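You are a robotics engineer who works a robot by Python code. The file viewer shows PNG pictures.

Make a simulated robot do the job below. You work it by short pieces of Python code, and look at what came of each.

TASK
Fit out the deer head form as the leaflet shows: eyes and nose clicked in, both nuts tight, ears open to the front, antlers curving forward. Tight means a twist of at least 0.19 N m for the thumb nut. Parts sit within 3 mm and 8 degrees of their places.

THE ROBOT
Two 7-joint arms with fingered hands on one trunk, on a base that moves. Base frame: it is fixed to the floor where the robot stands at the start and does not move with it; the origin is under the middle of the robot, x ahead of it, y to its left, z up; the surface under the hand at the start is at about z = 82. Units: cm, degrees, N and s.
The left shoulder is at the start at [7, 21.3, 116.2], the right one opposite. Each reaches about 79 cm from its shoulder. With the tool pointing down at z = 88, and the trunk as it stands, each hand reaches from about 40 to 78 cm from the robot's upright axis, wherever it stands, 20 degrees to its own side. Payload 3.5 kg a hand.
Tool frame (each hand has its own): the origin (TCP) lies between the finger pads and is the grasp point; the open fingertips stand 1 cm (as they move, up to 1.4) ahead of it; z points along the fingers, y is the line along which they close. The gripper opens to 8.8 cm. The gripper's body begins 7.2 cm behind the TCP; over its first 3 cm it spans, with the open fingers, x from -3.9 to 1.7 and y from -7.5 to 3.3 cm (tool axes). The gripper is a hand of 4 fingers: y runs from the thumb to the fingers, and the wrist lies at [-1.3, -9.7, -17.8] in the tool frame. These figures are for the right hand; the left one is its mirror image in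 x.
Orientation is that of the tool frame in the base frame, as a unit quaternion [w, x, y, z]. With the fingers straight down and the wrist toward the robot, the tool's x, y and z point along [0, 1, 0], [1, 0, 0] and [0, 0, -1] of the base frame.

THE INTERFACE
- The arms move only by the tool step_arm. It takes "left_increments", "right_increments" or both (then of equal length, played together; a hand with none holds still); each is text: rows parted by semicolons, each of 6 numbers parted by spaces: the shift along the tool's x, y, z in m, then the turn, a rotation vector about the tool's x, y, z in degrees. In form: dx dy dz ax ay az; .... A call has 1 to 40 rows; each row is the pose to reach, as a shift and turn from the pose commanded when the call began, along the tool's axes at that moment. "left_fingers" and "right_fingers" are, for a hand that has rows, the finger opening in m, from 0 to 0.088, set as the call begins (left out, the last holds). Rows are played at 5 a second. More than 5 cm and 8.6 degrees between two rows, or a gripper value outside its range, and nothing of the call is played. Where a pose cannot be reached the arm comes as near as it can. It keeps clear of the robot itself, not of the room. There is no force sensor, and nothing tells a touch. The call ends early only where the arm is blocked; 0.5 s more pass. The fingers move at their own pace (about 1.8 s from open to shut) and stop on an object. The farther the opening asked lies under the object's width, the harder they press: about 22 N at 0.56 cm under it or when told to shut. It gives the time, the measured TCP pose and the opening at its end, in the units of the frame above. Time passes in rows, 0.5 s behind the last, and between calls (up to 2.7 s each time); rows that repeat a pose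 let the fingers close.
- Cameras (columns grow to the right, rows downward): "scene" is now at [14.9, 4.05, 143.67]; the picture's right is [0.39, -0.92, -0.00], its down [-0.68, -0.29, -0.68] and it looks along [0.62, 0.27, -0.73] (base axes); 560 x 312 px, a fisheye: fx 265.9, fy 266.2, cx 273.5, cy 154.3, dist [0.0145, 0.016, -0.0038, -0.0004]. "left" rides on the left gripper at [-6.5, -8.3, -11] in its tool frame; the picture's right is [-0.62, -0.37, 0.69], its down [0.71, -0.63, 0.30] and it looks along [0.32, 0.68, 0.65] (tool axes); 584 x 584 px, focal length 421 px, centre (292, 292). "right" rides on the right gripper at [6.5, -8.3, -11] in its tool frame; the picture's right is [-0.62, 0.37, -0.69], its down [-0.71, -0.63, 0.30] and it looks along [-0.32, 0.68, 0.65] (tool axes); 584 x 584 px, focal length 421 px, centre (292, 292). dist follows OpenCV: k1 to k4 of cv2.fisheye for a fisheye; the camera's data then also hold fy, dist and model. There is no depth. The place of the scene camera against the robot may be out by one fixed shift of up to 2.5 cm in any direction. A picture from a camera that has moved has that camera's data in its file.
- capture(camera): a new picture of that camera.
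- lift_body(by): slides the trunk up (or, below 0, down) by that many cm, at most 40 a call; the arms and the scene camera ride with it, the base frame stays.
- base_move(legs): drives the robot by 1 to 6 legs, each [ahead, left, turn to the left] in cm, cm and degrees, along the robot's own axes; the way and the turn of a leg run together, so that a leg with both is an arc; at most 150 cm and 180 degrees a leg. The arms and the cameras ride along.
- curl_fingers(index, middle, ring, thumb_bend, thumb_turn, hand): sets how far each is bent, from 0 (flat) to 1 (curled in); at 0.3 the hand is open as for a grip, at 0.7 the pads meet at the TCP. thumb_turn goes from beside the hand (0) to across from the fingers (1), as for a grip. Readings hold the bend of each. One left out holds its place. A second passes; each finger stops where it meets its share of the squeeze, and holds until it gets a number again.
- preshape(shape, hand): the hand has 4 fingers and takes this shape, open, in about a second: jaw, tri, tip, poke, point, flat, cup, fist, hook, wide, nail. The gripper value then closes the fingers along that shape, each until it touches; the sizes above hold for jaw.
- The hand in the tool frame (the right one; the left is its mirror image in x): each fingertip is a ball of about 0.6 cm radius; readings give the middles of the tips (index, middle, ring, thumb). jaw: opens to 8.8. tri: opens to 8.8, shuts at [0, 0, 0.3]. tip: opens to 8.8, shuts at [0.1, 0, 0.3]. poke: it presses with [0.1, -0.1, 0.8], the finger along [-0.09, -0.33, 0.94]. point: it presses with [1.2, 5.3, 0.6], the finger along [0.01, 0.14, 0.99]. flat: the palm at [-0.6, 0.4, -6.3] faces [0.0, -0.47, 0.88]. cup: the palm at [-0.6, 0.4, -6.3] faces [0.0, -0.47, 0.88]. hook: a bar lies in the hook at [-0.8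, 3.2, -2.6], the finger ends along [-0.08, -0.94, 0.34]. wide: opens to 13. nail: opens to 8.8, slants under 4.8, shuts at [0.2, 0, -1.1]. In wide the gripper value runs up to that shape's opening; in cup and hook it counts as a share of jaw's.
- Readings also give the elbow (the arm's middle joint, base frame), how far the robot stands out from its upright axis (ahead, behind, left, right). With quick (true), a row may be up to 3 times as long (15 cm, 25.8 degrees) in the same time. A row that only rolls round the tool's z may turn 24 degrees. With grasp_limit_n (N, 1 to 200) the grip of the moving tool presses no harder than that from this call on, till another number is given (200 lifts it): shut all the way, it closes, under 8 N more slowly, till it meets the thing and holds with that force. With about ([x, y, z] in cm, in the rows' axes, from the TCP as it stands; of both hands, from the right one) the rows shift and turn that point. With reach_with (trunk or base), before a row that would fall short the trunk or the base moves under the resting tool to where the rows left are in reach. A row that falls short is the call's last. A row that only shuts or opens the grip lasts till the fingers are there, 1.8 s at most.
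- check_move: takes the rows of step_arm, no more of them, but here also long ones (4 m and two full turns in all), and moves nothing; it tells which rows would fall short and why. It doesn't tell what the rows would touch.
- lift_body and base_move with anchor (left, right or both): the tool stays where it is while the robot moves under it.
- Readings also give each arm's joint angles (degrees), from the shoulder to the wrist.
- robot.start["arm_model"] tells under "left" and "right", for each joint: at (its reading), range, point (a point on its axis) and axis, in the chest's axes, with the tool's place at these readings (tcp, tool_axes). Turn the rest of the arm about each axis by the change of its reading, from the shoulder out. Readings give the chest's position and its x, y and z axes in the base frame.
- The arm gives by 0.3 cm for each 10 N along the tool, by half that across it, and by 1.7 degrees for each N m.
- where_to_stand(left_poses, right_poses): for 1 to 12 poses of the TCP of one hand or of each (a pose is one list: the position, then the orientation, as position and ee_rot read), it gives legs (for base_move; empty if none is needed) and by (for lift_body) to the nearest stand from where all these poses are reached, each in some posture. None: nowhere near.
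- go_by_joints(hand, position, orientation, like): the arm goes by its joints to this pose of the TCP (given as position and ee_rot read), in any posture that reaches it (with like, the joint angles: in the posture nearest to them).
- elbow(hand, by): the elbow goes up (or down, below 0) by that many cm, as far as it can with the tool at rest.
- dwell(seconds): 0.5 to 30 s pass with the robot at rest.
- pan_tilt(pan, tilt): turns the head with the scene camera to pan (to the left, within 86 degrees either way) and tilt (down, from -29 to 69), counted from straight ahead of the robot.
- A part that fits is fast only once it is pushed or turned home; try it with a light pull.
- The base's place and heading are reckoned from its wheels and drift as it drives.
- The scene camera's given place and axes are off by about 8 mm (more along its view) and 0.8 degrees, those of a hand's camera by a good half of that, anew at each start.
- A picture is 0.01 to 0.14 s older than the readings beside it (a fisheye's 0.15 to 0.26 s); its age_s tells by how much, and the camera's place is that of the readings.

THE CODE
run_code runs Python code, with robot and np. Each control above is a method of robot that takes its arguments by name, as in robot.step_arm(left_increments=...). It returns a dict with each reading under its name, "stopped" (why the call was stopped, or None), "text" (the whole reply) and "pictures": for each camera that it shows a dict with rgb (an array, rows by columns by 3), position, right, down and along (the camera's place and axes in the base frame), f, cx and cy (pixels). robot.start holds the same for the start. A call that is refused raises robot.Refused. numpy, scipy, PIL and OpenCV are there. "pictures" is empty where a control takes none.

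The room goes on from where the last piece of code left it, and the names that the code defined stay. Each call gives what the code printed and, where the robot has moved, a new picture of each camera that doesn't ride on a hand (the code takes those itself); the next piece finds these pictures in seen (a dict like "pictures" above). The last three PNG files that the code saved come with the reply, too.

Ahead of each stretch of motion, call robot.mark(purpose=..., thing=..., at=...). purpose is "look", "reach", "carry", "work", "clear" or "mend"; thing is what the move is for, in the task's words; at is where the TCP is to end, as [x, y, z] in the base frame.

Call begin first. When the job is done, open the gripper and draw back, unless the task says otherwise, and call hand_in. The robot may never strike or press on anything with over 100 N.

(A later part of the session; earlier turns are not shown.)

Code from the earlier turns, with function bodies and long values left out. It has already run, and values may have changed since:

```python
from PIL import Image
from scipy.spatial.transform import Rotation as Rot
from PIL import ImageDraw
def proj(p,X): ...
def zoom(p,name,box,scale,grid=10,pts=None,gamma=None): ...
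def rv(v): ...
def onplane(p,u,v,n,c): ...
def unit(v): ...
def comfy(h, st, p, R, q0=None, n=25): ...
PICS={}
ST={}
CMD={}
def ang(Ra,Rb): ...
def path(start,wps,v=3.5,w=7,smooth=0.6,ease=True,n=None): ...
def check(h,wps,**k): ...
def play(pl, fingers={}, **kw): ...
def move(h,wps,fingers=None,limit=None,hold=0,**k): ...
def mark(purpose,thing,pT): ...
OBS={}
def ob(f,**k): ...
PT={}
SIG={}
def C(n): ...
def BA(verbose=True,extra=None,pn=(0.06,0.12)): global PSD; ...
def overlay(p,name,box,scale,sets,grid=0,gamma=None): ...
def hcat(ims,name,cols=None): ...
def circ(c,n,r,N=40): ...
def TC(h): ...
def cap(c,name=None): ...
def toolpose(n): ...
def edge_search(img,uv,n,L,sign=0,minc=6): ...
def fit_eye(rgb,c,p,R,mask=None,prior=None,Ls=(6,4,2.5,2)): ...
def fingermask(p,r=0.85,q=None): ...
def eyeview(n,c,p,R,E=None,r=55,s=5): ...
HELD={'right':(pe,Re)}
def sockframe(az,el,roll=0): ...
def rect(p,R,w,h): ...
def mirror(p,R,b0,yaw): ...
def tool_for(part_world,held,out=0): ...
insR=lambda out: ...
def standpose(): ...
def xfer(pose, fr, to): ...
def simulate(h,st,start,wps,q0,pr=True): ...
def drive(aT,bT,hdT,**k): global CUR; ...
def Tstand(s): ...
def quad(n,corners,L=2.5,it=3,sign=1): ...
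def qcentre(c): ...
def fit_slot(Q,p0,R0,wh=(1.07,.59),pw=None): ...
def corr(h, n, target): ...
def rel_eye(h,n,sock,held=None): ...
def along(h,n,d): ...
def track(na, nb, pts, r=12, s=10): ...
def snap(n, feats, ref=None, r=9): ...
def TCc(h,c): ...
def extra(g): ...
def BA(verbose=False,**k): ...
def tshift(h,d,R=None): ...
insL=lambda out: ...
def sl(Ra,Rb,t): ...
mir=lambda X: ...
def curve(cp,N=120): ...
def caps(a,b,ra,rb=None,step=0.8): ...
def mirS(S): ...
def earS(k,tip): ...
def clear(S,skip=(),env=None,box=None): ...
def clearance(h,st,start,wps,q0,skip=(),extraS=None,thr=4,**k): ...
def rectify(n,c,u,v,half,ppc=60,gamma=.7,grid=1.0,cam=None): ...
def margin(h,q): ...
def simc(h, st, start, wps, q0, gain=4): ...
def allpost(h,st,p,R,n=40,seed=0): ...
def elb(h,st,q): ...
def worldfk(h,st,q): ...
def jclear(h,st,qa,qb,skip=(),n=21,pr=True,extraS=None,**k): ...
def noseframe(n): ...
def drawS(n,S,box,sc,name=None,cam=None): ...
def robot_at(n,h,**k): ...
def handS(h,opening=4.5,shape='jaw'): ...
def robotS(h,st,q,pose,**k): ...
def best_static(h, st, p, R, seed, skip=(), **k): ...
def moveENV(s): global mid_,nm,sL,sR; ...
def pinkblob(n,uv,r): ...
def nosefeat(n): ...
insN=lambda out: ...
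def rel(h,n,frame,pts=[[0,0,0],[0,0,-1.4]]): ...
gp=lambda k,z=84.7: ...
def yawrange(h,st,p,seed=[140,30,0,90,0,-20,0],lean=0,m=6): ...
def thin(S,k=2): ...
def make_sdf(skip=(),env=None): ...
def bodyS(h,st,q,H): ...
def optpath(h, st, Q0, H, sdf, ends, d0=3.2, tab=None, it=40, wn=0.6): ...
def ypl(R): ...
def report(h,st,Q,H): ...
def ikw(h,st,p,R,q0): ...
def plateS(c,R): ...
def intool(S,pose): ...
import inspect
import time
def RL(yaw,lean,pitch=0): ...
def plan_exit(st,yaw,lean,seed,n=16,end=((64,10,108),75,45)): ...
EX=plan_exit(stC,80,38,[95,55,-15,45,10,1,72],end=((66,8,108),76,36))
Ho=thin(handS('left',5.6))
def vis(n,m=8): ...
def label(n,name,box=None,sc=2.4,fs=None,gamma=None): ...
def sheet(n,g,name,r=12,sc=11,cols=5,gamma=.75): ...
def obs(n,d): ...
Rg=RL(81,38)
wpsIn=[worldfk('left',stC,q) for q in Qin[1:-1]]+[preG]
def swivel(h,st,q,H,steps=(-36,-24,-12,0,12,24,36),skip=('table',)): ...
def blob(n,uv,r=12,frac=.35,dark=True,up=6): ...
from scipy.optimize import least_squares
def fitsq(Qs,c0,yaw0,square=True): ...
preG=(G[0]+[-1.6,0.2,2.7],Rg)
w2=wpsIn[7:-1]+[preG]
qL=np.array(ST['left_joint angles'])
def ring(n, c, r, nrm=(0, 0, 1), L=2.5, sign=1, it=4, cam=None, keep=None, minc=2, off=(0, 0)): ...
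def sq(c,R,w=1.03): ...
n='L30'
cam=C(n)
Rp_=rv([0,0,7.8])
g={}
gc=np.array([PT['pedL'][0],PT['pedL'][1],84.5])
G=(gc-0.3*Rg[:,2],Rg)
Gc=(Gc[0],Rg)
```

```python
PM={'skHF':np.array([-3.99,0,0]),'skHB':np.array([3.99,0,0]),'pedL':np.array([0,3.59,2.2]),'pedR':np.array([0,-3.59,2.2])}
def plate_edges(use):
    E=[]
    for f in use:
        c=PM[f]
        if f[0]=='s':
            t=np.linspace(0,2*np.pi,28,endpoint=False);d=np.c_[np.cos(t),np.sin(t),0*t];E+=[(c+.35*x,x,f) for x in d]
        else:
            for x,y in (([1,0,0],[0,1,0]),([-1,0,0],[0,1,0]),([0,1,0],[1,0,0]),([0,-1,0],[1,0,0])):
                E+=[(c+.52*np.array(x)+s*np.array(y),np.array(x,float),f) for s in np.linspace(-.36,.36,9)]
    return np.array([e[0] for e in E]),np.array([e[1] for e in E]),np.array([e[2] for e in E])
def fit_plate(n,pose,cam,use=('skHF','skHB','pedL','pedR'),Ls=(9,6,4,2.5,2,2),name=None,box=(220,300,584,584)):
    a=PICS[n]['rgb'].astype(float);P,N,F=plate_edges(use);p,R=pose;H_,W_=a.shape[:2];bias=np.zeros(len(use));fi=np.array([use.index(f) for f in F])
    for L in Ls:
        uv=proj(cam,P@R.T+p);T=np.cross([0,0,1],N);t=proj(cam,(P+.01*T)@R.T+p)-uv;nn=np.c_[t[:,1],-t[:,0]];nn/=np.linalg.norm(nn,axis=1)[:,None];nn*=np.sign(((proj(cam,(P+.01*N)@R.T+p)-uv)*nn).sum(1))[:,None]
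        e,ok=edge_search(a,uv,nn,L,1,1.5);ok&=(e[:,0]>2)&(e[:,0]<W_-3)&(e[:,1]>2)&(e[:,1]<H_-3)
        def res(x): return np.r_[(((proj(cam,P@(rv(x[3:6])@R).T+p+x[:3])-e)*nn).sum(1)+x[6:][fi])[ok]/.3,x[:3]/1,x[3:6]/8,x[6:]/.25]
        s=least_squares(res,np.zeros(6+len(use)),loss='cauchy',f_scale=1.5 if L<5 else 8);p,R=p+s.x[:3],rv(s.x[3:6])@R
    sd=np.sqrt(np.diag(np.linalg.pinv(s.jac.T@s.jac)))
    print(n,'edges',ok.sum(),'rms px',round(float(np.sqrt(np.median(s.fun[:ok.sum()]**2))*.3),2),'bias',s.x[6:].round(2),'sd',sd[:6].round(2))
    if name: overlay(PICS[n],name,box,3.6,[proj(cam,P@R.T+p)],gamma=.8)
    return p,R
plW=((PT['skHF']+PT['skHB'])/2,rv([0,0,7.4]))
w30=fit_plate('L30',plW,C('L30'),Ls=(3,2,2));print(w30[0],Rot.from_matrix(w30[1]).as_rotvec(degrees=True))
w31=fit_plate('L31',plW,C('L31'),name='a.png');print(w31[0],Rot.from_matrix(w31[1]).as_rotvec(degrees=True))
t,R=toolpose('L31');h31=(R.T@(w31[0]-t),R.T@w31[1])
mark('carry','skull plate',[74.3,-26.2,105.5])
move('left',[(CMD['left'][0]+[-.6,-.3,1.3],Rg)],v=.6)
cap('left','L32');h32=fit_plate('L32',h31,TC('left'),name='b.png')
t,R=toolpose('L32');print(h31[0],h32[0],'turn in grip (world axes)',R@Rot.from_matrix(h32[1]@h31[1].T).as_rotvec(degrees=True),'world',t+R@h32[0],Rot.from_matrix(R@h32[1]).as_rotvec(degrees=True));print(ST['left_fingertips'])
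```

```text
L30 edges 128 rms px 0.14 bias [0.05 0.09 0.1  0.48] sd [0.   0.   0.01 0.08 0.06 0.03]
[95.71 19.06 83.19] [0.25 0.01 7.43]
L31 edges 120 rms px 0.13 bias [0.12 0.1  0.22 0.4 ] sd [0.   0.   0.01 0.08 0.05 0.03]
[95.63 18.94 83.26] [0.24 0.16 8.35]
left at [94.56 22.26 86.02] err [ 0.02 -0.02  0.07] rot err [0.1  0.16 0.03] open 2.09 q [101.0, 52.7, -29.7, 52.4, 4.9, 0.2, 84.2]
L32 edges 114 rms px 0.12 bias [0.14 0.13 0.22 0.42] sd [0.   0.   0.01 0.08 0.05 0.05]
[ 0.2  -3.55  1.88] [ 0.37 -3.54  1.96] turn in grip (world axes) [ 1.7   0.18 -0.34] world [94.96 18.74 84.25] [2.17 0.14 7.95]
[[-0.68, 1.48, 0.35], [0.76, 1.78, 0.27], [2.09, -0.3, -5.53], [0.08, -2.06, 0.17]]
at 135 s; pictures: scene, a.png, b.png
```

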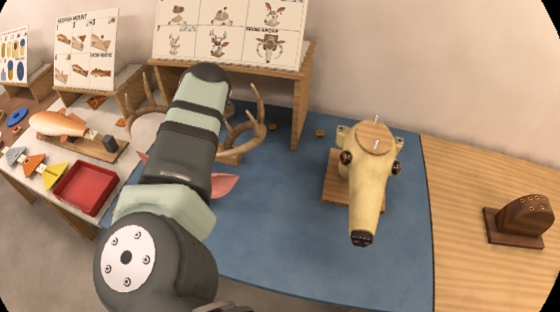

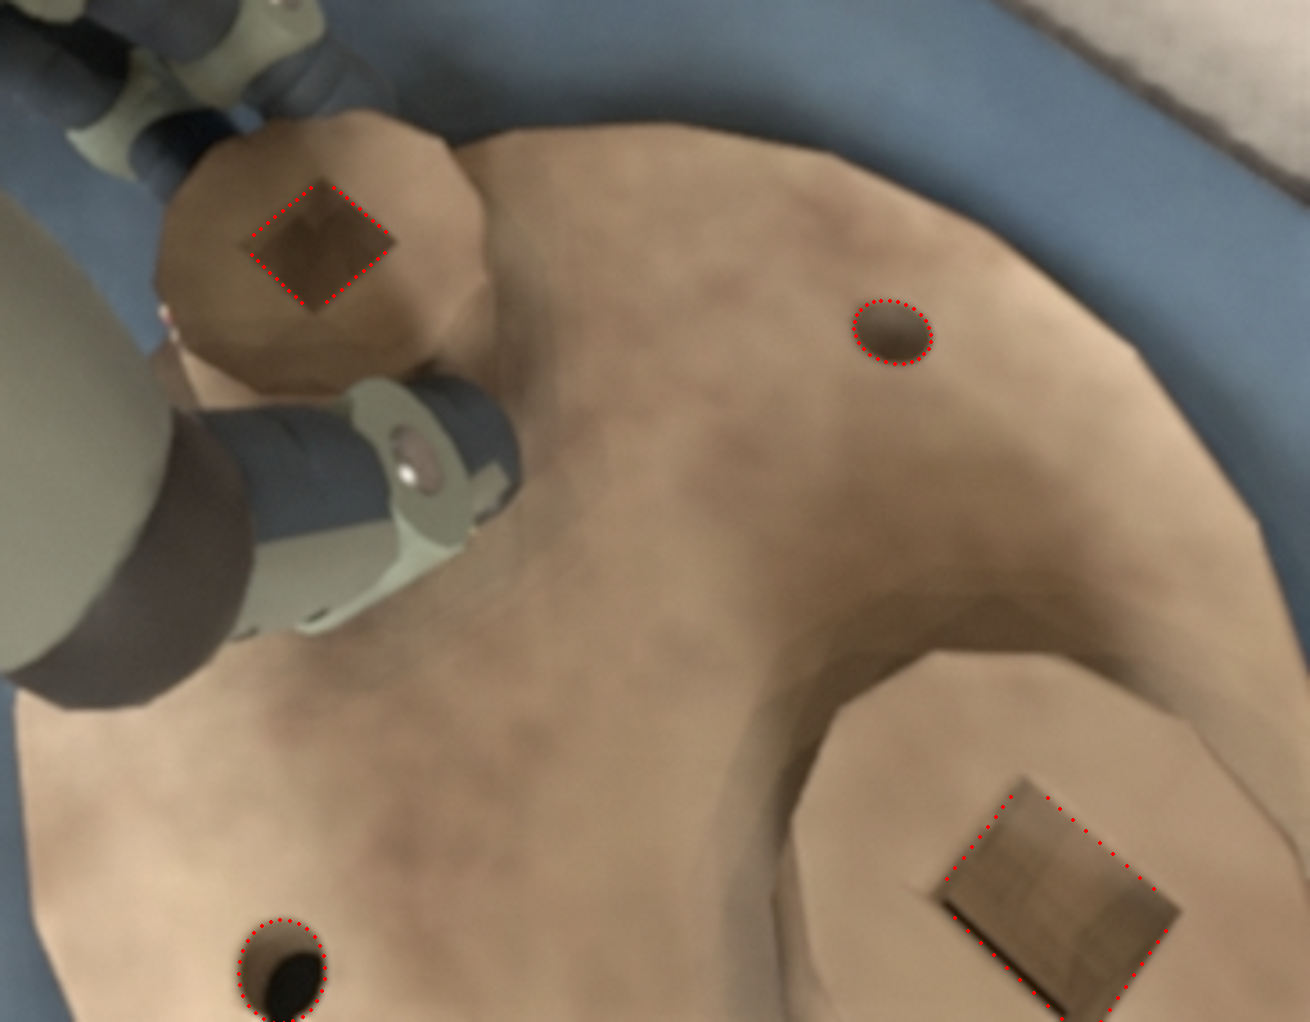

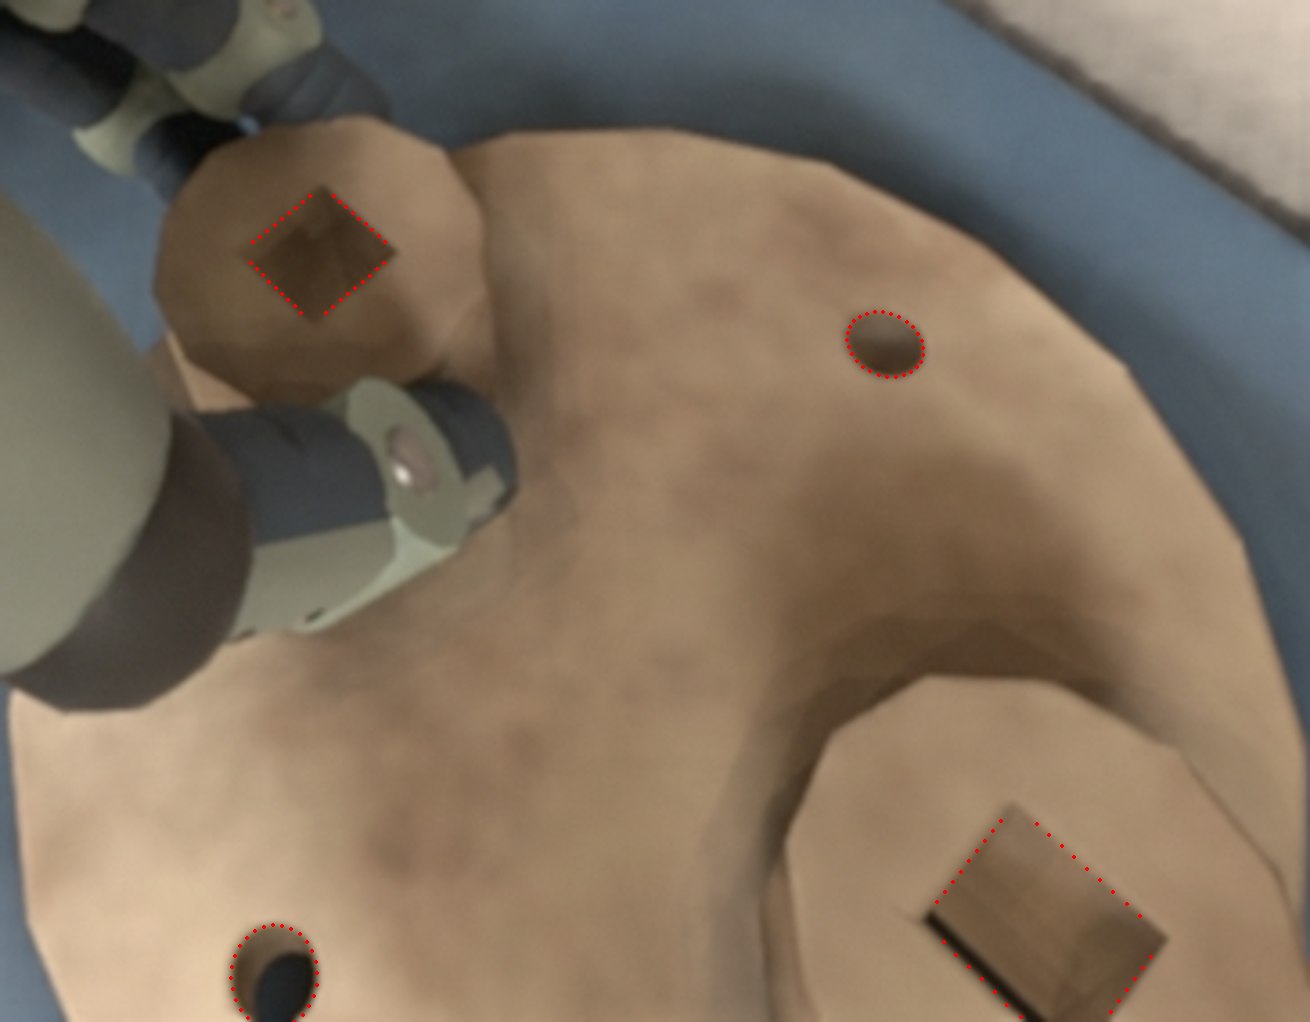

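```python
for f in ('skHF','skHB','pedL','pedR'): OBS['old_'+f]=OBS.pop(f);PT['old_'+f]=PT.pop(f);SIG['old_'+f]=SIG.pop(f)
HELD['left']=h32;stC=standpose();qL=np.array(ST['left_joint angles'])
Hp=np.vstack([thin(handS('left',2.4)),plateS(*h32)])
mk=Image.new('L',(584,584),0);d=ImageDraw.Draw(mk)
d.polygon([(0,265),(120,215),(165,222),(250,250),(310,285),(335,330),(410,330),(470,345),(540,400),(584,470),(584,584),(215,584),(220,500),(105,455),(90,530),(40,584),(0,584)],fill=255);MASK=np.array(mk)>0
def camAt(pose,h='left'):
    q=TC(h);p,R=pose;return dict(position=p+R@q['position'],right=R@q['right'],down=R@q['down'],along=R@q['along'],f=q['f'],cx=q['cx'],cy=q['cy'])
def seen_(pose,X,mask=MASK,m=10):
    c=camAt(pose);uv=np.atleast_2d(proj(c,np.atleast_2d(X)));o=[]
    for (u,v),x in zip(uv,np.atleast_2d(X)):
        o.append((x-c['position'])@c['along']>3 and m<u<584-m and m<v<584-m and not mask[int(v)-6:int(v)+7,int(u)-6:int(u)+7].any())
    return np.array(o)
sy=np.degrees(np.arctan2(*(PT['studBb']+PT['studBt']-PT['studFb']-PT['studFt'])[[1,0]]));print('stud yaw',sy)
cS=(PT['studBb']+PT['studBt']+PT['studFb']+PT['studFt'])/4;plT=(np.array([cS[0],cS[1],102.72+1.18]),rv([0,0,sy]))
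fin=tool_for(plT,h32);hov=(fin[0]+[0,0,4.2],fin[1]);print(fin[0],ypl(fin[1]));print(comfy('left',stC,*hov,q0=[138,-15,29,95,70,-23,108]))
sdf2=make_sdf(skip=('table','eyeblk','fbase'))
X=np.array([PT[k] for k in ('studFt','studBt','studFb','studBb')]);res=[];A=np.array([68,-8,115.]);RA=RL(65,25)
rs=np.random.RandomState(0)
for i in range(30000):
    p=np.array([rs.uniform(58,76),rs.uniform(-36,-14),rs.uniform(106,116)]);R=RL(rs.uniform(20,85),rs.uniform(10,55),rs.uniform(-20,20))
    cost=np.hypot(np.linalg.norm(p-A),.3*ang(R,RA))+1.3*np.hypot(np.linalg.norm(p-hov[0]),.3*ang(R,hov[1]))
    if cost<48 and seen_((p,R),X).all(): res.append((cost,p,R))
res.sort(key=lambda r:r[0]);k=0
for c_,p,R in res[:150]:
    b=comfy('left',stC,p,R,q0=[145,-10,10,115,50,-15,90],n=8)
    if b and b[0]>7:
        print(round(c_,1),p.round(1),ypl(R).round(),round(b[0]),b[1].round(),round(sdf2(bodyS('left',stC,b[1],Hp)[0]).min(),1));k+=1
        if k>12: break
print(len(res),np.hypot(np.linalg.norm(A-hov[0]),.3*ang(RA,hov[1])))
```

```text
stud yaw 0.7720761070293527
[ 74.51 -26.11 105.54] [73.77 -1.98 38.46]
(np.float64(19.44757755410933), array([150.55,  -1.24,  15.69, 108.56,  62.28, -20.13, 105.36]), array([23.58, 19.88, 24.38]))
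35.4 [ 67.4 -23.3 109.8] [44. 16. 23.] 10 [160.   2.  26. 133.  69.  -8.  86.] 0.8
35.9 [ 66.1 -25.1 106.2] [52. -6. 23.] 10 [160.  13.  26. 129.  60. -15.  91.] 0.8
36.0 [ 66.1 -26.2 111.5] [ 63. -11.  11.] 8 [162.   7.  21. 110.  61. -43.  78.] 1.9
36.1 [ 64.8 -26.6 107.7] [62. -1. 19.] 14 [156.   3.  28. 119.  65. -31.  93.] 1.4
36.2 [ 64.6 -26.  106.7] [ 61. -14.  30.] 10 [160.  17.  32. 131.  63. -16. 107.] 1.3
36.3 [ 64.5 -25.9 110.7] [56. 10. 19.] 10 [160.  -3.  30. 121.  70. -29.  86.] 2.0
36.8 [ 64.9 -23.1 107.8] [ 47. -12.  25.] 8 [162.  34.  36. 135.  74. -11.  83.] 2.9
36.8 [ 63.6 -25.3 109.5] [49. -3. 30.] 8 [162.  18.  39. 136.  73. -13.  97.] 3.1
36.8 [ 63.5 -25.9 108.8] [54.  1. 26.] 10 [160.   7.  35. 131.  69. -20.  98.] 2.7
36.8 [ 65.2 -24.5 107.6] [50. 10. 20.] 12 [158.   1.  29. 129.  68. -18.  90.] 1.6
37.0 [ 63.7 -25.7 109.3] [56. 14. 27.] 12 [158.  -6.  33. 129.  71. -22. 101.] 2.1
37.0 [ 64.5 -24.3 109. ] [49.  9. 19.] 10 [160.   3.  31. 129.  69. -20.  87.] 2.6
37.2 [ 65.1 -27.6 109.8] [65. -2. 13.] 14 [156.  -2.  24. 109.  65. -43.  83.] 1.4
1920 20.540538985069908
at 135 s; pictures: none, as the robot has not moved
```

```python
V=(np.array([64.3,-27.3,111.]),RL(61,20,0));print(seen_(V,X))
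qV=comfy('left',stC,*V,q0=[156,3,28,119,65,-31,93],n=8)[1];print(qV.round())
Q0=[qL]+list(EX[1][1:]);qe=Q0[-1]
mids=[(np.array([70,4,113.]),RL(78,15)),(np.array([69,-5,118.]),RL(72,10)),(np.array([67,-16,116.]),RL(66,15)),V]
q=qe.copy()
for p,R in path(worldfk('left',stC,qe),mids,n=14,ease=False): q=ikw('left',stC,p,R,q);Q0.append(q)
n=len(Q0);t0=time.time()
QE=optpath('left',stC,Q0,Hp,sdf2,{0:(*CMD['left'],5,2),n-1:(*V,3,1)},d0=3.9,tab=[83.0]+[83.5]*(n-1),it=40);report('left',stC,QE,Hp);print(time.time()-t0)
wpsE=[worldfk('left',stC,q) for q in QE[1:-1]]+[V]
_=clearance('left',stC,CMD['left'],wpsE,qL,opening=2.4,skip=('table',),extraS=plateS(*h32))
_=check('left',wpsE,v=2.6)
```

```text
[ True  True False  True]
[160.   2.  31. 117.  69. -34.  88.]
[94.5 22.3 86. ] [81. -0. 38.] shelf 2.7 low 82.9 [105.  59. -15.  52.  14.   3.  68.]
[92.6 21.1 87.8] [77.  5. 38.] shelf 3.5 low 84.0 [118.  57. -25.  66.  16.  13.  64.]
[90.7 19.9 89.5] [74.  9. 37.] antR 3.5 low 85.1 [126.  53. -32.  77.  17.  21.  62.]
[88.7 18.7 91.2] [71. 13. 35.] antR 2.9 low 86.3 [131.  49. -37.  87.  18.  28.  62.]
[86.7 17.7 92.9] [69. 17. 34.] shelf 2.8 low 87.5 [134.  45. -39.  95.  21.  34.  63.]
[84.7 16.8 94.8] [69. 20. 33.] shelf 2.6 low 89.0 [138.  41. -41. 103.  25.  38.  65.]
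[82.8 16.3 96.8] [69. 21. 31.] shelf 3.0 low 90.8 [141.  37. -42. 109.  30.  37.  67.]
[81. 16. 99.] [72. 22. 28.] antL 3.0 low 92.7 [144.  33. -42. 113.  35.  32.  70.]
[ 79.5  15.8 101.1] [74. 23. 24.] shelf 2.7 low 94.7 [146.  28. -41. 115.  40.  25.  70.]
[ 78.3  15.6 103.4] [76. 23. 19.] antR 2.9 low 96.7 [148.  24. -41. 115.  43.  15.  68.]
[ 77.2  15.1 105.5] [77. 23. 13.] antR 2.9 low 98.6 [150.  20. -40. 113.  45.   4.  64.]
[ 76.2  14.2 107.6] [77. 22.  7.] antR 3.6 low 100.3 [150.  16. -40. 111.  47.  -6.  58.]
[ 75.1  13.  109.5] [78. 21.  0.] leaflet 3.5 low 102.1 [150.  13. -39. 108.  49. -17.  52.]
[ 74.2  11.6 111.3] [78. 19. -5.] leaflet 3.4 low 103.8 [150.  10. -39. 104.  51. -26.  45.]
[ 73.2  10.1 113. ] [ 78.  16. -11.] leaflet 3.3 low 105.5 [150.   8. -39. 101.  53. -35.  39.]
[ 72.4   8.4 114.6] [ 77.  13. -15.] antR 3.2 low 107.1 [148.   5. -40.  97.  55. -44.  32.]
[ 71.7   6.5 115.9] [ 78.  10. -19.] antR 3.2 low 108.5 [147.   3. -42.  93.  56. -52.  26.]
[ 71.1   4.5 116.9] [ 78.   7. -21.] antR 3.1 low 109.6 [145.   1. -43.  90.  57. -60.  20.]
[ 70.6   2.3 117.5] [ 78.   4. -22.] antR 3.0 low 110.3 [144.  -1. -43.  88.  58. -66.  17.]
[ 70.3  -0.2 117.4] [ 78.   1. -23.] antR 3.1 low 110.4 [144.  -2. -42.  87.  59. -70.  17.]
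[ 70.   -2.7 117. ] [ 78.  -0. -22.] antR 3.3 low 110.1 [145.  -3. -38.  87.  60. -72.  19.]
[ 69.7  -5.3 116.2] [ 78.  -2. -20.] antR 3.7 low 109.4 [146.  -4. -33.  89.  61. -72.  23.]
[ 69.3  -8.  115.4] [ 78.  -3. -18.] antR 4.7 low 108.6 [148.  -4. -27.  90.  62. -71.  28.]
[ 68.9 -10.8 114.5] [ 77.  -3. -16.] antR 6.4 low 107.8 [150.  -4. -20.  92.  63. -70.  34.]
[ 68.3 -13.6 113.7] [ 76.  -3. -13.] form 7.7 low 107.1 [152.  -4. -13.  94.  64. -67.  41.]
[ 67.5 -16.4 113. ] [ 74.  -3. -10.] form 6.0 low 106.6 [154.  -4.  -5.  97.  64. -64.  48.]
[ 66.7 -19.1 112.4] [72. -3. -5.] form 5.1 low 106.2 [157.  -3.   3. 101.  64. -59.  57.]
[ 65.7 -21.8 112. ] [69. -2.  2.] form 3.6 low 106.1 [160.  -2.  11. 106.  63. -53.  68.]
[ 64.8 -24.5 111.6] [65. -1. 10.] form 2.6 low 106.2 [162.  -2.  19. 112.  62. -45.  79.]
[ 64.2 -27.2 111.1] [61. -0. 20.] form 2.6 low 106.4 [163.  -3.  26. 118.  61. -36.  90.]
10.244995355606079
clearance {('hand', 'antL'): (3.0, 3), ('wrist', 'shelf'): (3.2, 0), ('fore', 'shelf'): (3.3, 0), ('wrist', 'antR'): (2.4, 5), ('hand', 'shelf'): (2.4, 3), ('fore', 'antR'): (2.3, 4), ('hand', 'antR'): (3.3, 7), ('held', 'antL'): (2.9, 6), ('held', 'antR'): (2.8, 8), ('hand', 'leaflet'): (3.2, 13), ('held', 'form'): (2.4, 24)} of 27 ik err 0.01
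33 rows: every row is in reach
left fingertips at the last pose, as now bent (base frame): [[70.8, -0.4, 111.0], [69.6, 0.1, 110.6], [66.0, -1.6, 115.6], [69.6, -3.8, 110.9]]
at 135 s; pictures: scene
```

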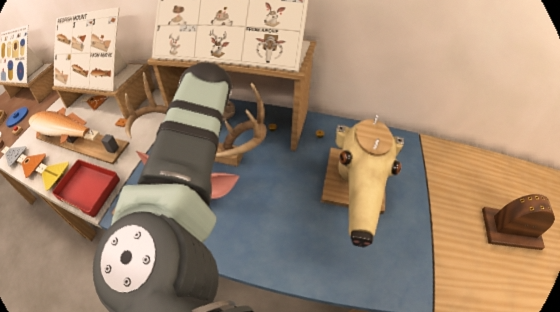

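```python
src=inspect.getsource(optpath).replace('def optpath(h,st,Q0,H,sdf,ends,d0=3.2,tab=None,it=40,wn=.6)','def optpath2(h,st,Q0,H,sdf,ends,d0=3.2,tab=None,it=40,wn=.6,ex=None,jm=22)').replace("        if tab:","        if ex: r.append(np.atleast_1d(ex(k,p,R,q)))\n        if tab:").replace('np.maximum(22-','np.maximum(jm-')
exec(src)
tilt=lambda R:np.degrees(np.arccos(np.clip((R@h32[1])[2,2],-1,1)))
ex=lambda k,p,R,q:max(tilt(R)-18,0)*.35
V=(np.array([63.8,-27.3,111.]),RL(60,22,0));print(seen_(V,X),tilt(V[1]))
t0=time.time()
QE=optpath2('left',stC,Q0,Hp,sdf2,{0:(*CMD['left'],5,2),n-1:(*V,3,1)},d0=4.0,tab=[83.0]+[83.5]*(n-1),it=50,ex=ex,jm=20);report('left',stC,QE,Hp);print(time.time()-t0,[round(tilt(worldfk('left',stC,q)[1])) for q in QE])
wpsE=[worldfk('left',stC,q) for q in QE[1:-1]]+[V]
o=clearance('left',stC,CMD['left'],wpsE,qL,opening=2.4,skip=('table',),extraS=plateS(*h32))
for q,e in o[::2]: print(q.round())
_=check('left',wpsE,v=2.6)
```

```text
[ True  True False  True] 16.578914041234317
[94.5 22.3 86. ] [81. -0. 38.] shelf 2.8 low 82.9 [104.  57. -19.  52.  12.   2.  72.]
[92.7 20.9 87.7] [77.  4. 38.] shelf 3.6 low 84.1 [116.  55. -28.  67.  13.  13.  68.]
[90.8 19.5 89.5] [73.  8. 38.] antR 3.5 low 85.2 [124.  51. -35.  78.  13.  21.  67.]
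[88.9 18.2 91.2] [71. 12. 37.] antR 2.9 low 86.4 [128.  47. -39.  88.  13.  29.  66.]
[86.9 17.1 92.9] [70. 15. 38.] shelf 2.6 low 87.7 [132.  43. -41.  96.  16.  35.  67.]
[84.9 16.4 94.8] [71. 17. 38.] shelf 2.4 low 89.5 [136.  40. -43. 103.  20.  39.  70.]
[83.1 16.1 96.9] [74. 17. 38.] shelf 2.8 low 91.6 [140.  36. -44. 109.  26.  37.  75.]
[81.4 16.  99. ] [79. 16. 37.] shelf 3.3 low 93.7 [144.  33. -43. 112.  33.  32.  80.]
[ 79.9  16.  101.1] [85. 16. 36.] antL 3.4 low 95.9 [147.  29. -42. 114.  39.  24.  84.]
[ 78.4  15.8 103.1] [91. 15. 34.] antR 3.0 low 97.9 [149.  25. -41. 115.  43.  14.  87.]
[ 76.8  15.3 105. ] [97. 14. 31.] antR 3.2 low 99.8 [150.  22. -39. 115.  47.   3.  88.]
[ 75.2  14.5 106.8] [102.  13.  29.] shelf 3.6 low 101.6 [152.  18. -38. 114.  51.  -7.  89.]
[ 73.8  13.5 108.6] [108.  12.  27.] shelf 3.2 low 103.4 [153.  16. -37. 112.  54. -17.  88.]
[ 72.8  12.4 110.6] [113.  11.  25.] shelf 3.1 low 105.4 [154.  13. -36. 109.  56. -26.  87.]
[ 72.3  11.1 112.6] [117.  10.  24.] shelf 3.3 low 107.5 [154.  11. -36. 106.  59. -34.  85.]
[ 72.2   9.5 114.5] [120.   8.  23.] antR 3.4 low 109.5 [154.   8. -35. 102.  61. -42.  82.]
[ 72.3   7.7 116.1] [122.   7.  23.] antR 2.9 low 111.1 [153.   6. -35.  98.  63. -48.  80.]
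[ 72.4   5.4 117.1] [122.   5.  22.] antR 3.2 low 111.1 [152.   4. -34.  96.  65. -52.  79.]
[ 72.6   2.9 117.6] [121.   5.  22.] leaflet 3.3 low 111.1 [151.   2. -32.  94.  66. -55.  78.]
[ 72.7   0.1 117.7] [119.   4.  21.] leaflet 3.4 low 111.1 [151.  -0. -29.  94.  66. -57.  79.]
[ 72.7  -2.7 117.5] [117.   3.  21.] antR 3.4 low 111.1 [151.  -2. -26.  94.  66. -59.  80.]
[ 72.6  -5.5 117. ] [114.   3.  21.] antR 3.3 low 111.1 [151.  -4. -22.  94.  66. -59.  81.]
[ 72.3  -8.4 116.4] [111.   2.  21.] shelf 4.7 low 111.1 [152.  -5. -17.  96.  66. -59.  83.]
[ 71.8 -11.2 115.8] [107.   1.  21.] shelf 5.3 low 111.0 [153.  -6. -12.  97.  66. -58.  86.]
[ 71.  -14.1 115.1] [102.   1.  21.] shelf 7.0 low 110.4 [155.  -7.  -7. 100.  65. -57.  88.]
[ 70.  -16.8 114.5] [96.  0. 20.] form 7.4 low 109.8 [157.  -7.  -1. 103.  63. -54.  90.]
[ 68.7 -19.5 113.9] [89. -0. 20.] form 5.2 low 109.2 [160.  -8.   5. 106.  61. -51.  92.]
[ 67.1 -22.1 113.2] [80. -1. 20.] form 3.5 low 108.6 [162.  -8.  11. 111.  59. -47.  93.]
[ 65.4 -24.7 112.4] [71. -1. 21.] form 2.7 low 107.8 [165.  -7.  17. 116.  56. -42.  94.]
[ 63.8 -27.3 111.1] [60. -0. 22.] form 3.0 low 106.6 [167.  -7.  22. 121.  52. -36.  95.]
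14.99408745765686 [2, 6, 10, 14, 17, 19, 19, 18, 18, 18, 18, 18, 18, 19, 18, 18, 18, 18, 18, 18, 18, 18, 18, 18, 18, 18, 18, 18, 17, 17]
clearance {('hand', 'antL'): (2.9, 4), ('wrist', 'shelf'): (3.2, 0), ('fore', 'shelf'): (3.3, 0), ('wrist', 'antR'): (2.8, 5), ('hand', 'shelf'): (2.1, 3), ('hand', 'antR'): (3.4, 3), ('fore', 'antR'): (2.7, 5), ('held', 'antL'): (3.5, 6), ('held', 'antR'): (2.7, 13), ('held', 'shelf'): (2.8, 11), ('hand', 'leaflet'): (3.1, 14), ('held', 'form'): (2.5, 25)} of 28 ik err 0.01
[106.  50. -33.  60.   6.   6.  83.]
[119.  40. -44.  87.   8.  26.  78.]
[127.  31. -48. 105.  15.  35.  82.]
[136.  22. -49. 114.  25.  24.  90.]
[141.  14. -48. 116.  31.   4.  93.]
[145.   7. -47. 114.  35. -18.  94.]
[147.   1. -47. 107.  39. -40.  92.]
[147.  -5. -46. 100.  42. -57.  90.]
[148. -10. -40.  98.  42. -63.  91.]
[151. -14. -31. 100.  41. -64.  96.]
[155. -18. -20. 104.  38. -61. 100.]
[162. -21.  -9. 110.  34. -56. 102.]
[167. -21.   2. 116.  33. -48. 101.]
[168. -11.  18. 121.  47. -38.  96.]
33 rows: every row is in reach
left fingertips at the last pose, as now bent (base frame): [[70.4, -0.6, 111.0], [69.1, -0.1, 110.6], [65.4, -1.7, 115.4], [69.1, -3.9, 110.9]]
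at 135 s; pictures: scene
```

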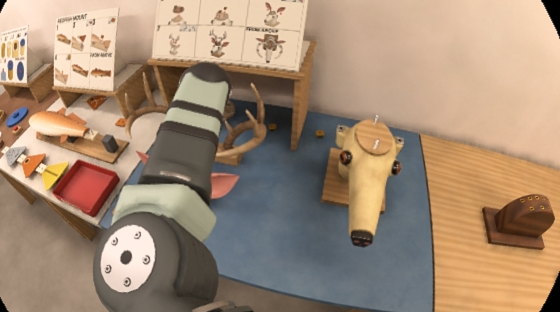

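```python
move('left',wpsE,v=2.6)
cap('left','L33');cap('scene','S20')
h33=fit_plate('L33',h32,TC('left'))
t,R=toolpose('L33');print(h33[0],'turn in grip (world axes)',R@Rot.from_matrix(h33[1]@h32[1].T).as_rotvec(degrees=True));print(ST['left_fingertips'])
label('L33','a.png',sc=2.2);zoom(PICS['S20'],'b.png',(100,0,500,260),3.4,grid=0)
```

```text
left at [ 63.81 -27.34 111.19] err [ 0.01 -0.04  0.19] rot err [-0.18  0.25  0.27] open 2.15 q [167.4, -6.7, 21.9, 121.1, 52.8, -35.4, 94.1]
L33 edges 78 rms px 0.41 bias [ 0.79  0.03 -0.04  0.24] sd [0.01 0.01 0.02 0.23 0.15 0.12]
[ 0.29 -3.52  2.05] turn in grip (world axes) [-0.04 -3.72 -1.46]
[[-0.71, 1.5, 0.34], [0.81, 1.75, 0.2], [2.09, -0.3, -5.53], [-0.15, -1.97, 0.2]]
at 143 s; pictures: scene, a.png, b.png
```

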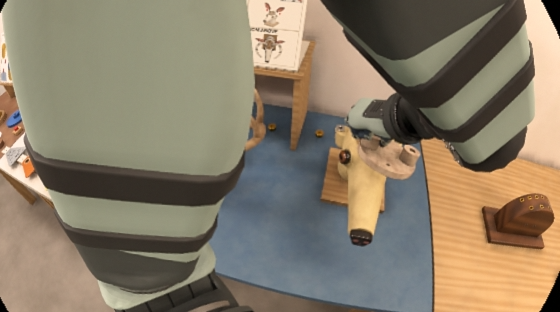

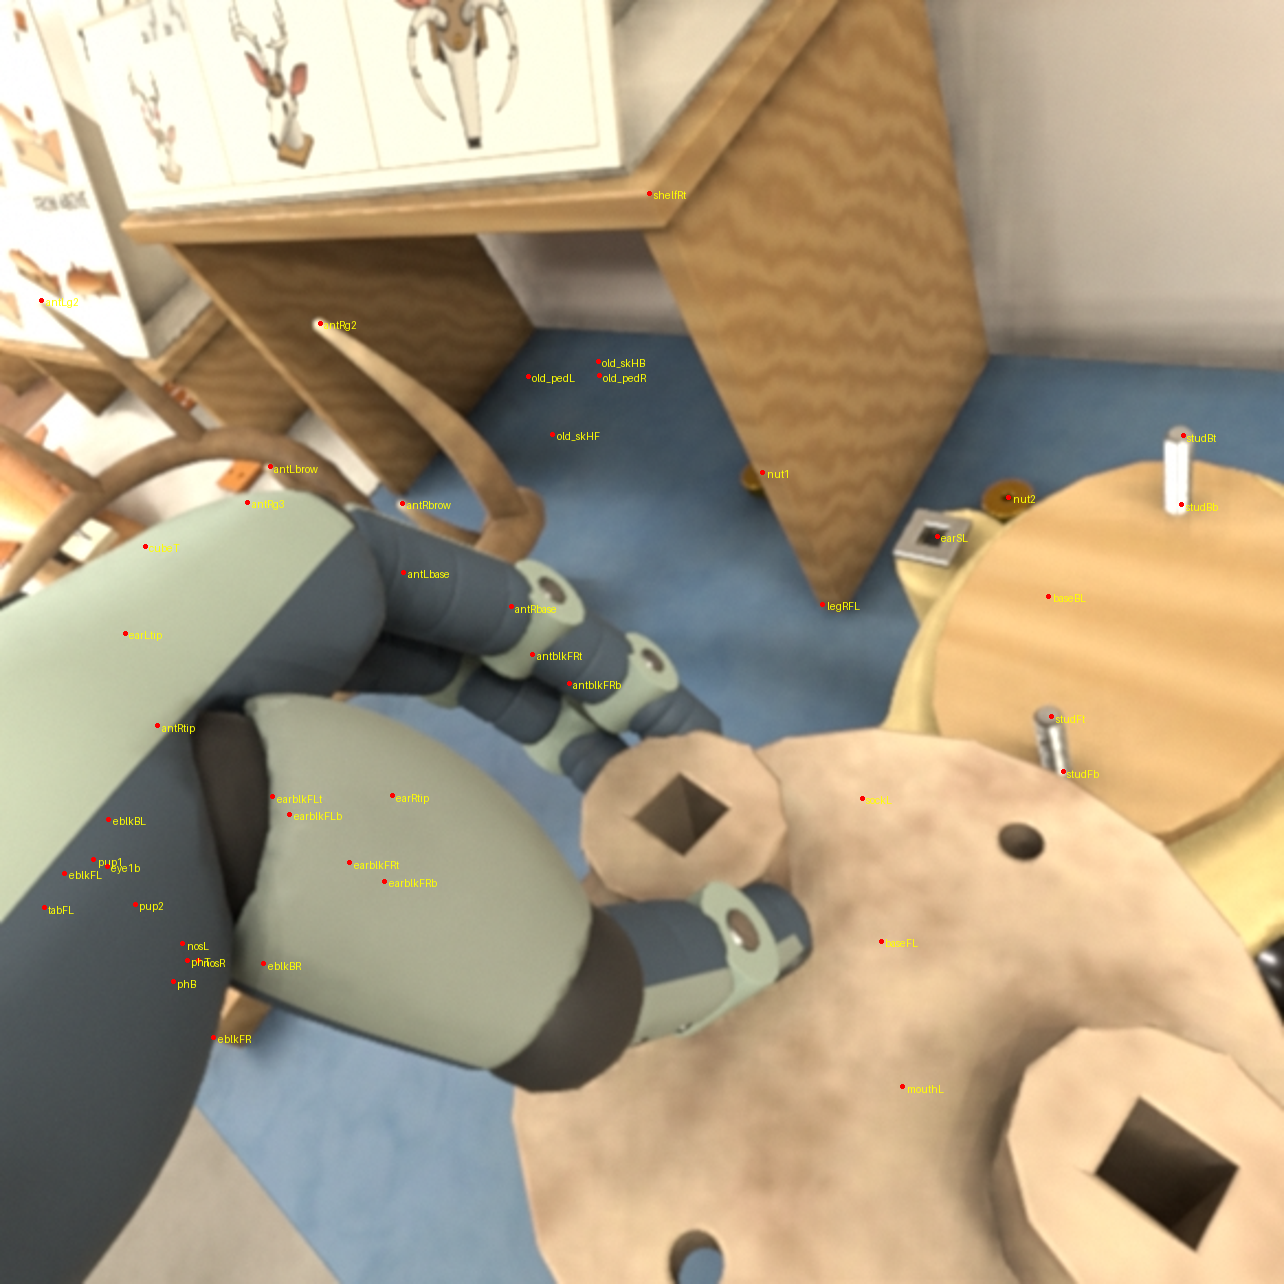

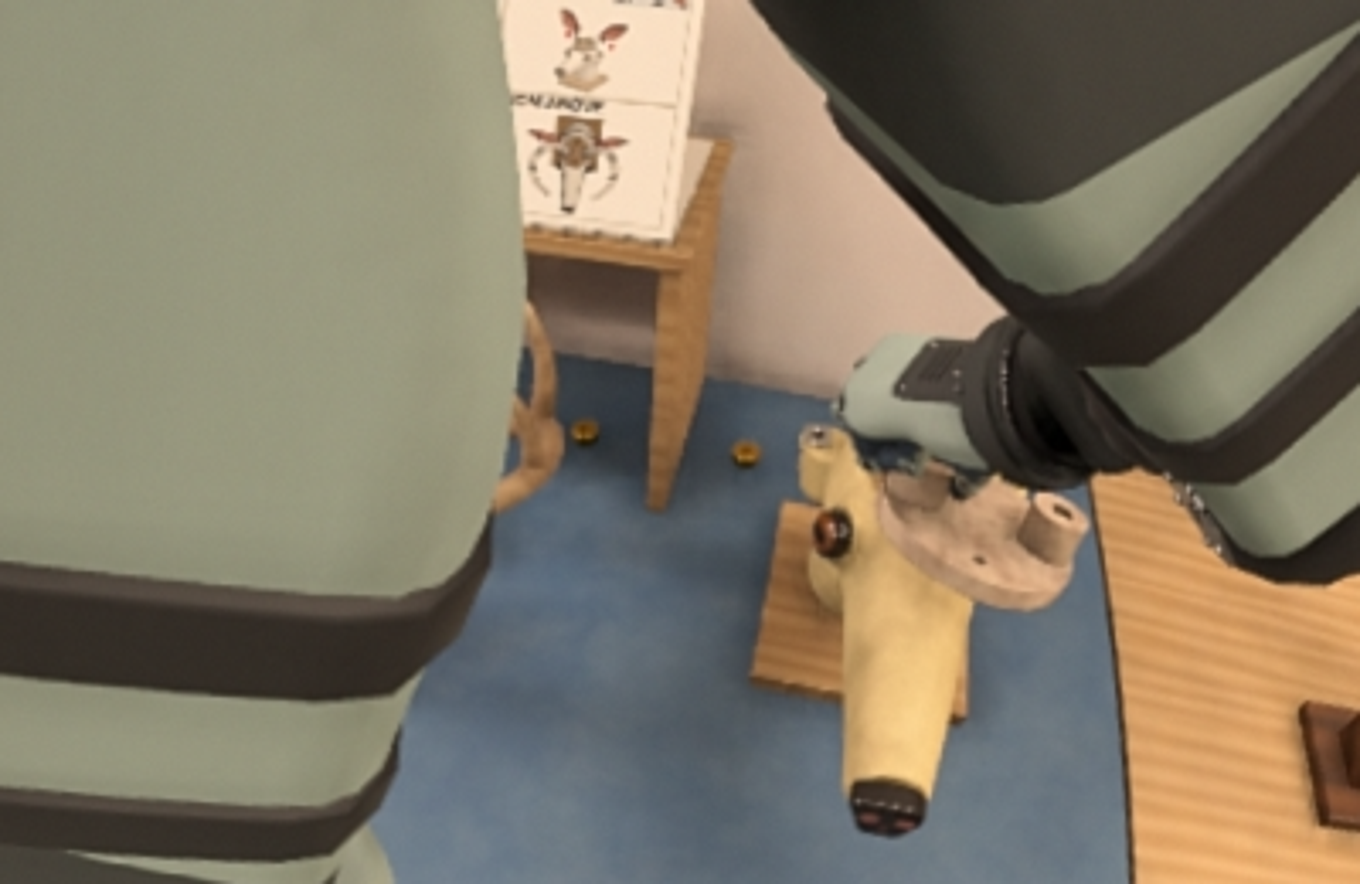

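```python
def pnp(P,uv,pose,cam):
    s=least_squares(lambda x:np.r_[(proj(cam,P@(rv(x[3:])@pose[1]).T+pose[0]+x[:3])-uv).ravel(),x*.01],np.zeros(6));return pose[0]+s.x[:3],rv(s.x[3:])@pose[1]
PK=('pedL','skHB','pedR','skHF');PP=np.array([PM[k] for k in PK])
h0=pnp(PP,np.array([(309.7,369.5),(463.7,382),(530.5,533),(316,575)]),h32,TC('left'))
h33=fit_plate('L33',h0,TC('left'),Ls=(4,3,2.5,2,2),name='a.png')
t,R=toolpose('L33');print(h33[0],'turn in grip (world axes)',R@Rot.from_matrix(h33[1]@h32[1].T).as_rotvec(degrees=True))
g={'studFt':(476.3,324.5),'studBt':(536,196.5),'studBb':(534.5,230),'earSL':(422.5,243.5),'nut2':(456.7,226),'antRg2':(144.5,146.7),'antRbrow':(182,228.5),'legRFL':(373,275)}
sheet('L33',g,'b.png',r=17,sc=10,cols=4,gamma=1.2)
```

```text
L33 edges 118 rms px 0.06 bias [ 0.3  -0.01  0.17  0.29] sd [0.   0.   0.01 0.06 0.05 0.04]
[-0.01 -3.51  2.1 ] turn in grip (world axes) [ 0.23 -0.11  5.99]
at 143 s; pictures: a.png, b.png
```

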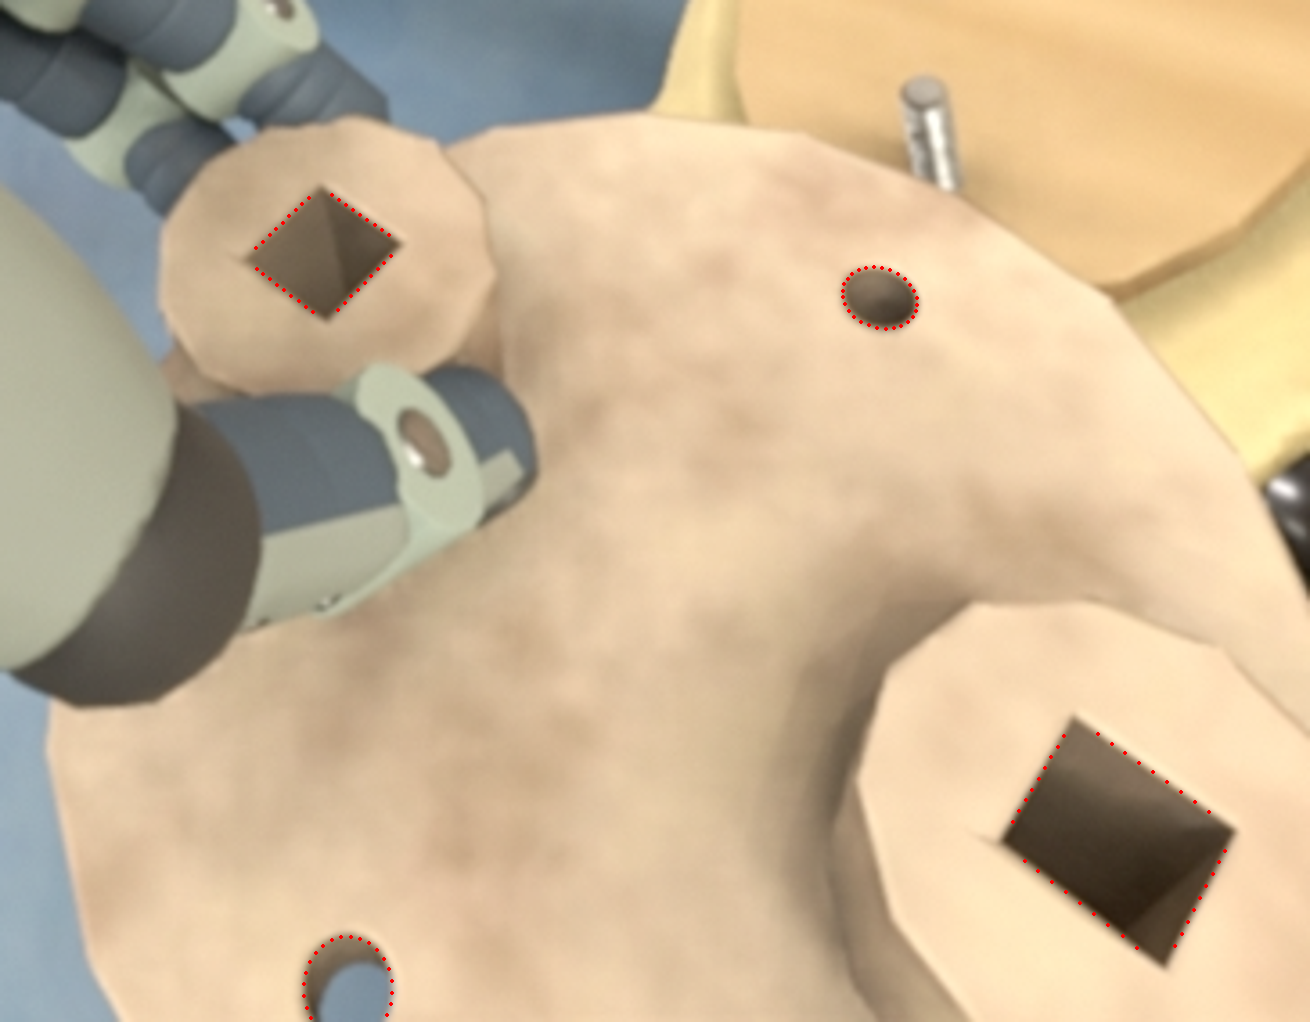

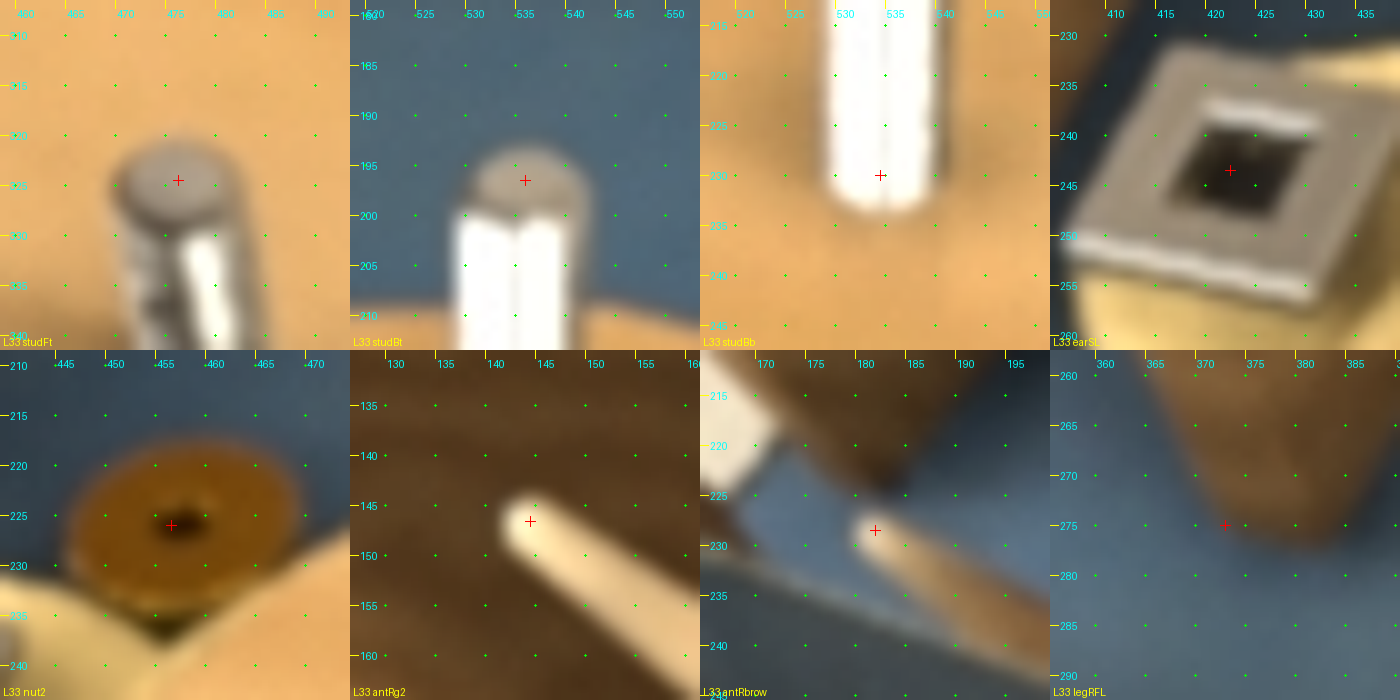

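```python
obs('L33',{'studFt':(476.2,324.3),'studBt':(536,196.2),'studBb':(535.3,229.5),'earSL':(423.6,242.3),'nut2':(457.8,225.5),'antRg2':(144.3,146.7),'antRbrow':(181.7,228.6),'legRFL':(372.8,275.5)})
BA()
for f in ['studFt','studBt','studFb','studBb','earSL','nut2']: print(f,PT[f],PSD[f],SIG.get(f),[(k,(proj(C(k),PT[f])-OBS[f][k]).round(1).tolist()) for k in OBS[f]])
print(toolpose('L33')[0],CMD['left'][0],Rot.from_matrix(toolpose('L33')[1]@CMD['left'][1].T).as_rotvec(degrees=True))
ims=[]
for n in [k for k in OBS['studFt'] if k[0]!='S']:
    c=C(n);d=unit(PT['studFt']-c['position']);u=unit(np.cross(d,[0,0,1]));v=np.cross(u,d);ims.append(rectify(n,PT['studFt'],u,v,1.2,110,grid=.3,gamma=1.1))
for n in [k for k in OBS['studBt'] if k[0]!='S']:
    c=C(n);d=unit(PT['studBt']-c['position']);u=unit(np.cross(d,[0,0,1]));v=np.cross(u,d);ims.append(rectify(n,PT['studBt'],u,v,1.2,110,grid=.3,gamma=1.1))
hcat(ims,'a.png',6)
```

```text
rms 0.5297494209492686 prior rms 0.4560756171238316 it 2
  outlier baseBL L0 [-2.58  0.  ]
  outlier tabFL L1 [ 3.23 -0.36]
  outlier antLbase L1 [-0.75  2.3 ]
  outlier baseFL R27 [-0.7   1.91]
  outlier pup1 R5 [1.94 0.84]
  outlier antRtip R5 [-0.24  2.31]
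left [-0.21 -0.01  0.3   0.31  0.35  0.76] +- [0.04 0.05 0.05 0.06 0.07 0.06]
right [-0.22 -0.03 -1.04 -0.52  0.06  0.73] +- [0.04 0.05 0.05 0.08 0.07 0.08]
studFt [ 70.45 -29.83 105.28] [0.07 0.06 0.07] None [('R1', [-0.2, -0.0]), ('R5', [0.2, -0.2]), ('S2', [-0.1, -0.3]), ('R18', [0.3, -0.4]), ('R19', [-0.3, -0.1]), ('R20', [-0.1, 0.4]), ('R22', [0.3, 0.2]), ('R23', [0.2, -0.0]), ('L7', [-0.2, 0.0]), ('L8', [-0.2, -0.2]), ('L9', [0.2, 0.1]), ('L10', [0.0, 0.1]), ('R27', [0.2, 0.2]), ('L15', [-0.1, 0.4]), ('S12', [0.1, 0.5]), ('L16', [-0.1, -0.7]), ('L20', [-0.2, 0.2]), ('L21', [-0.2, 0.0]), ('S17', [0.0, 0.1]), ('S16', [-0.3, 0.2]), ('L33', [0.0, 0.2])]
studBt [ 78.43 -29.74 105.3 ] [0.08 0.06 0.07] None [('R1', [-0.2, 0.2]), ('R2', [-0.4, -0.3]), ('R5', [0.1, -0.2]), ('S2', [0.0, 0.2]), ('R17', [0.6, -0.7]), ('R18', [0.6, -0.1]), ('R19', [0.1, 0.2]), ('R20', [0.1, 0.0]), ('R21', [-0.0, 0.1]), ('R22', [-0.2, -0.1]), ('R23', [-0.0, 0.1]), ('R24', [0.0, 0.1]), ('L7', [-0.1, 0.0]), ('L8', [-0.1, -0.2]), ('L9', [0.2, -0.1]), ('L10', [0.1, -0.1]), ('R27', [0.2, 0.2]), ('L15', [-0.1, -0.1]), ('S12', [0.1, -0.0]), ('S17', [0.0, 0.1]), ('S16', [-0.4, -0.0]), ('L33', [-0.1, 0.7])]
studFb [ 70.45 -29.85 102.73] [0.07 0.06 0.07] None [('R18', [-0.3, 0.9]), ('R19', [0.2, 0.4]), ('R1', [0.5, -0.4]), ('R20', [-0.2, 0.2]), ('R21', [0.2, -0.0]), ('R22', [-0.0, -0.4]), ('R23', [-0.2, -0.4]), ('R24', [-0.1, -0.2]), ('L7', [0.2, 0.8]), ('L8', [0.2, 0.6]), ('L9', [-0.2, -0.4]), ('L10', [-0.1, -0.3]), ('S17', [-0.1, -0.2]), ('S16', [0.2, -0.4])]
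studBb [ 78.43 -29.73 102.8 ] [0.08 0.06 0.07] None [('R18', [0.1, -0.0]), ('R19', [0.0, -0.3]), ('R1', [0.4, 0.3]), ('R17', [-0.3, -0.2]), ('R20', [-0.2, -0.3]), ('R21', [-0.1, -0.1]), ('R22', [-0.2, 0.0]), ('R23', [-0.0, 0.5]), ('R24', [-0.0, 0.1]), ('L7', [-0.0, 0.1]), ('L8', [0.2, 0.0]), ('L9', [0.2, 0.2]), ('L10', [0.2, 0.4]), ('S17', [0.1, -0.5]), ('S16', [0.2, 0.0]), ('L33', [0.1, -0.8])]
earSL [ 78.38 -22.44  99.41] [0.11 0.08 0.1 ] 1 [('R1', [0.2, -0.0]), ('S9', [-0.5, 0.2]), ('L7', [-0.6, -0.5]), ('S17', [-0.1, 0.1]), ('S16', [-0.0, 0.1]), ('L33', [0.5, 0.6])]
nut2 [ 92.71 -16.91  83.7 ] [0.13 0.08 0.12] None [('R1', [0.1, -0.2]), ('R2', [0.1, -0.4]), ('S0', [-0.2, -0.2]), ('S2', [-0.2, -0.0]), ('S4', [0.1, 0.2]), ('S9', [-0.1, -0.2]), ('L8', [0.4, 0.0]), ('S12', [-0.1, 0.1]), ('S17', [0.2, 0.0]), ('S16', [0.1, 0.4]), ('L33', [-0.2, 0.1])]
[ 63.89 -27.29 111.18] [ 63.8 -27.3 111. ] [-0.08  0.13  0.12]
at 143 s; pictures: a.png
```

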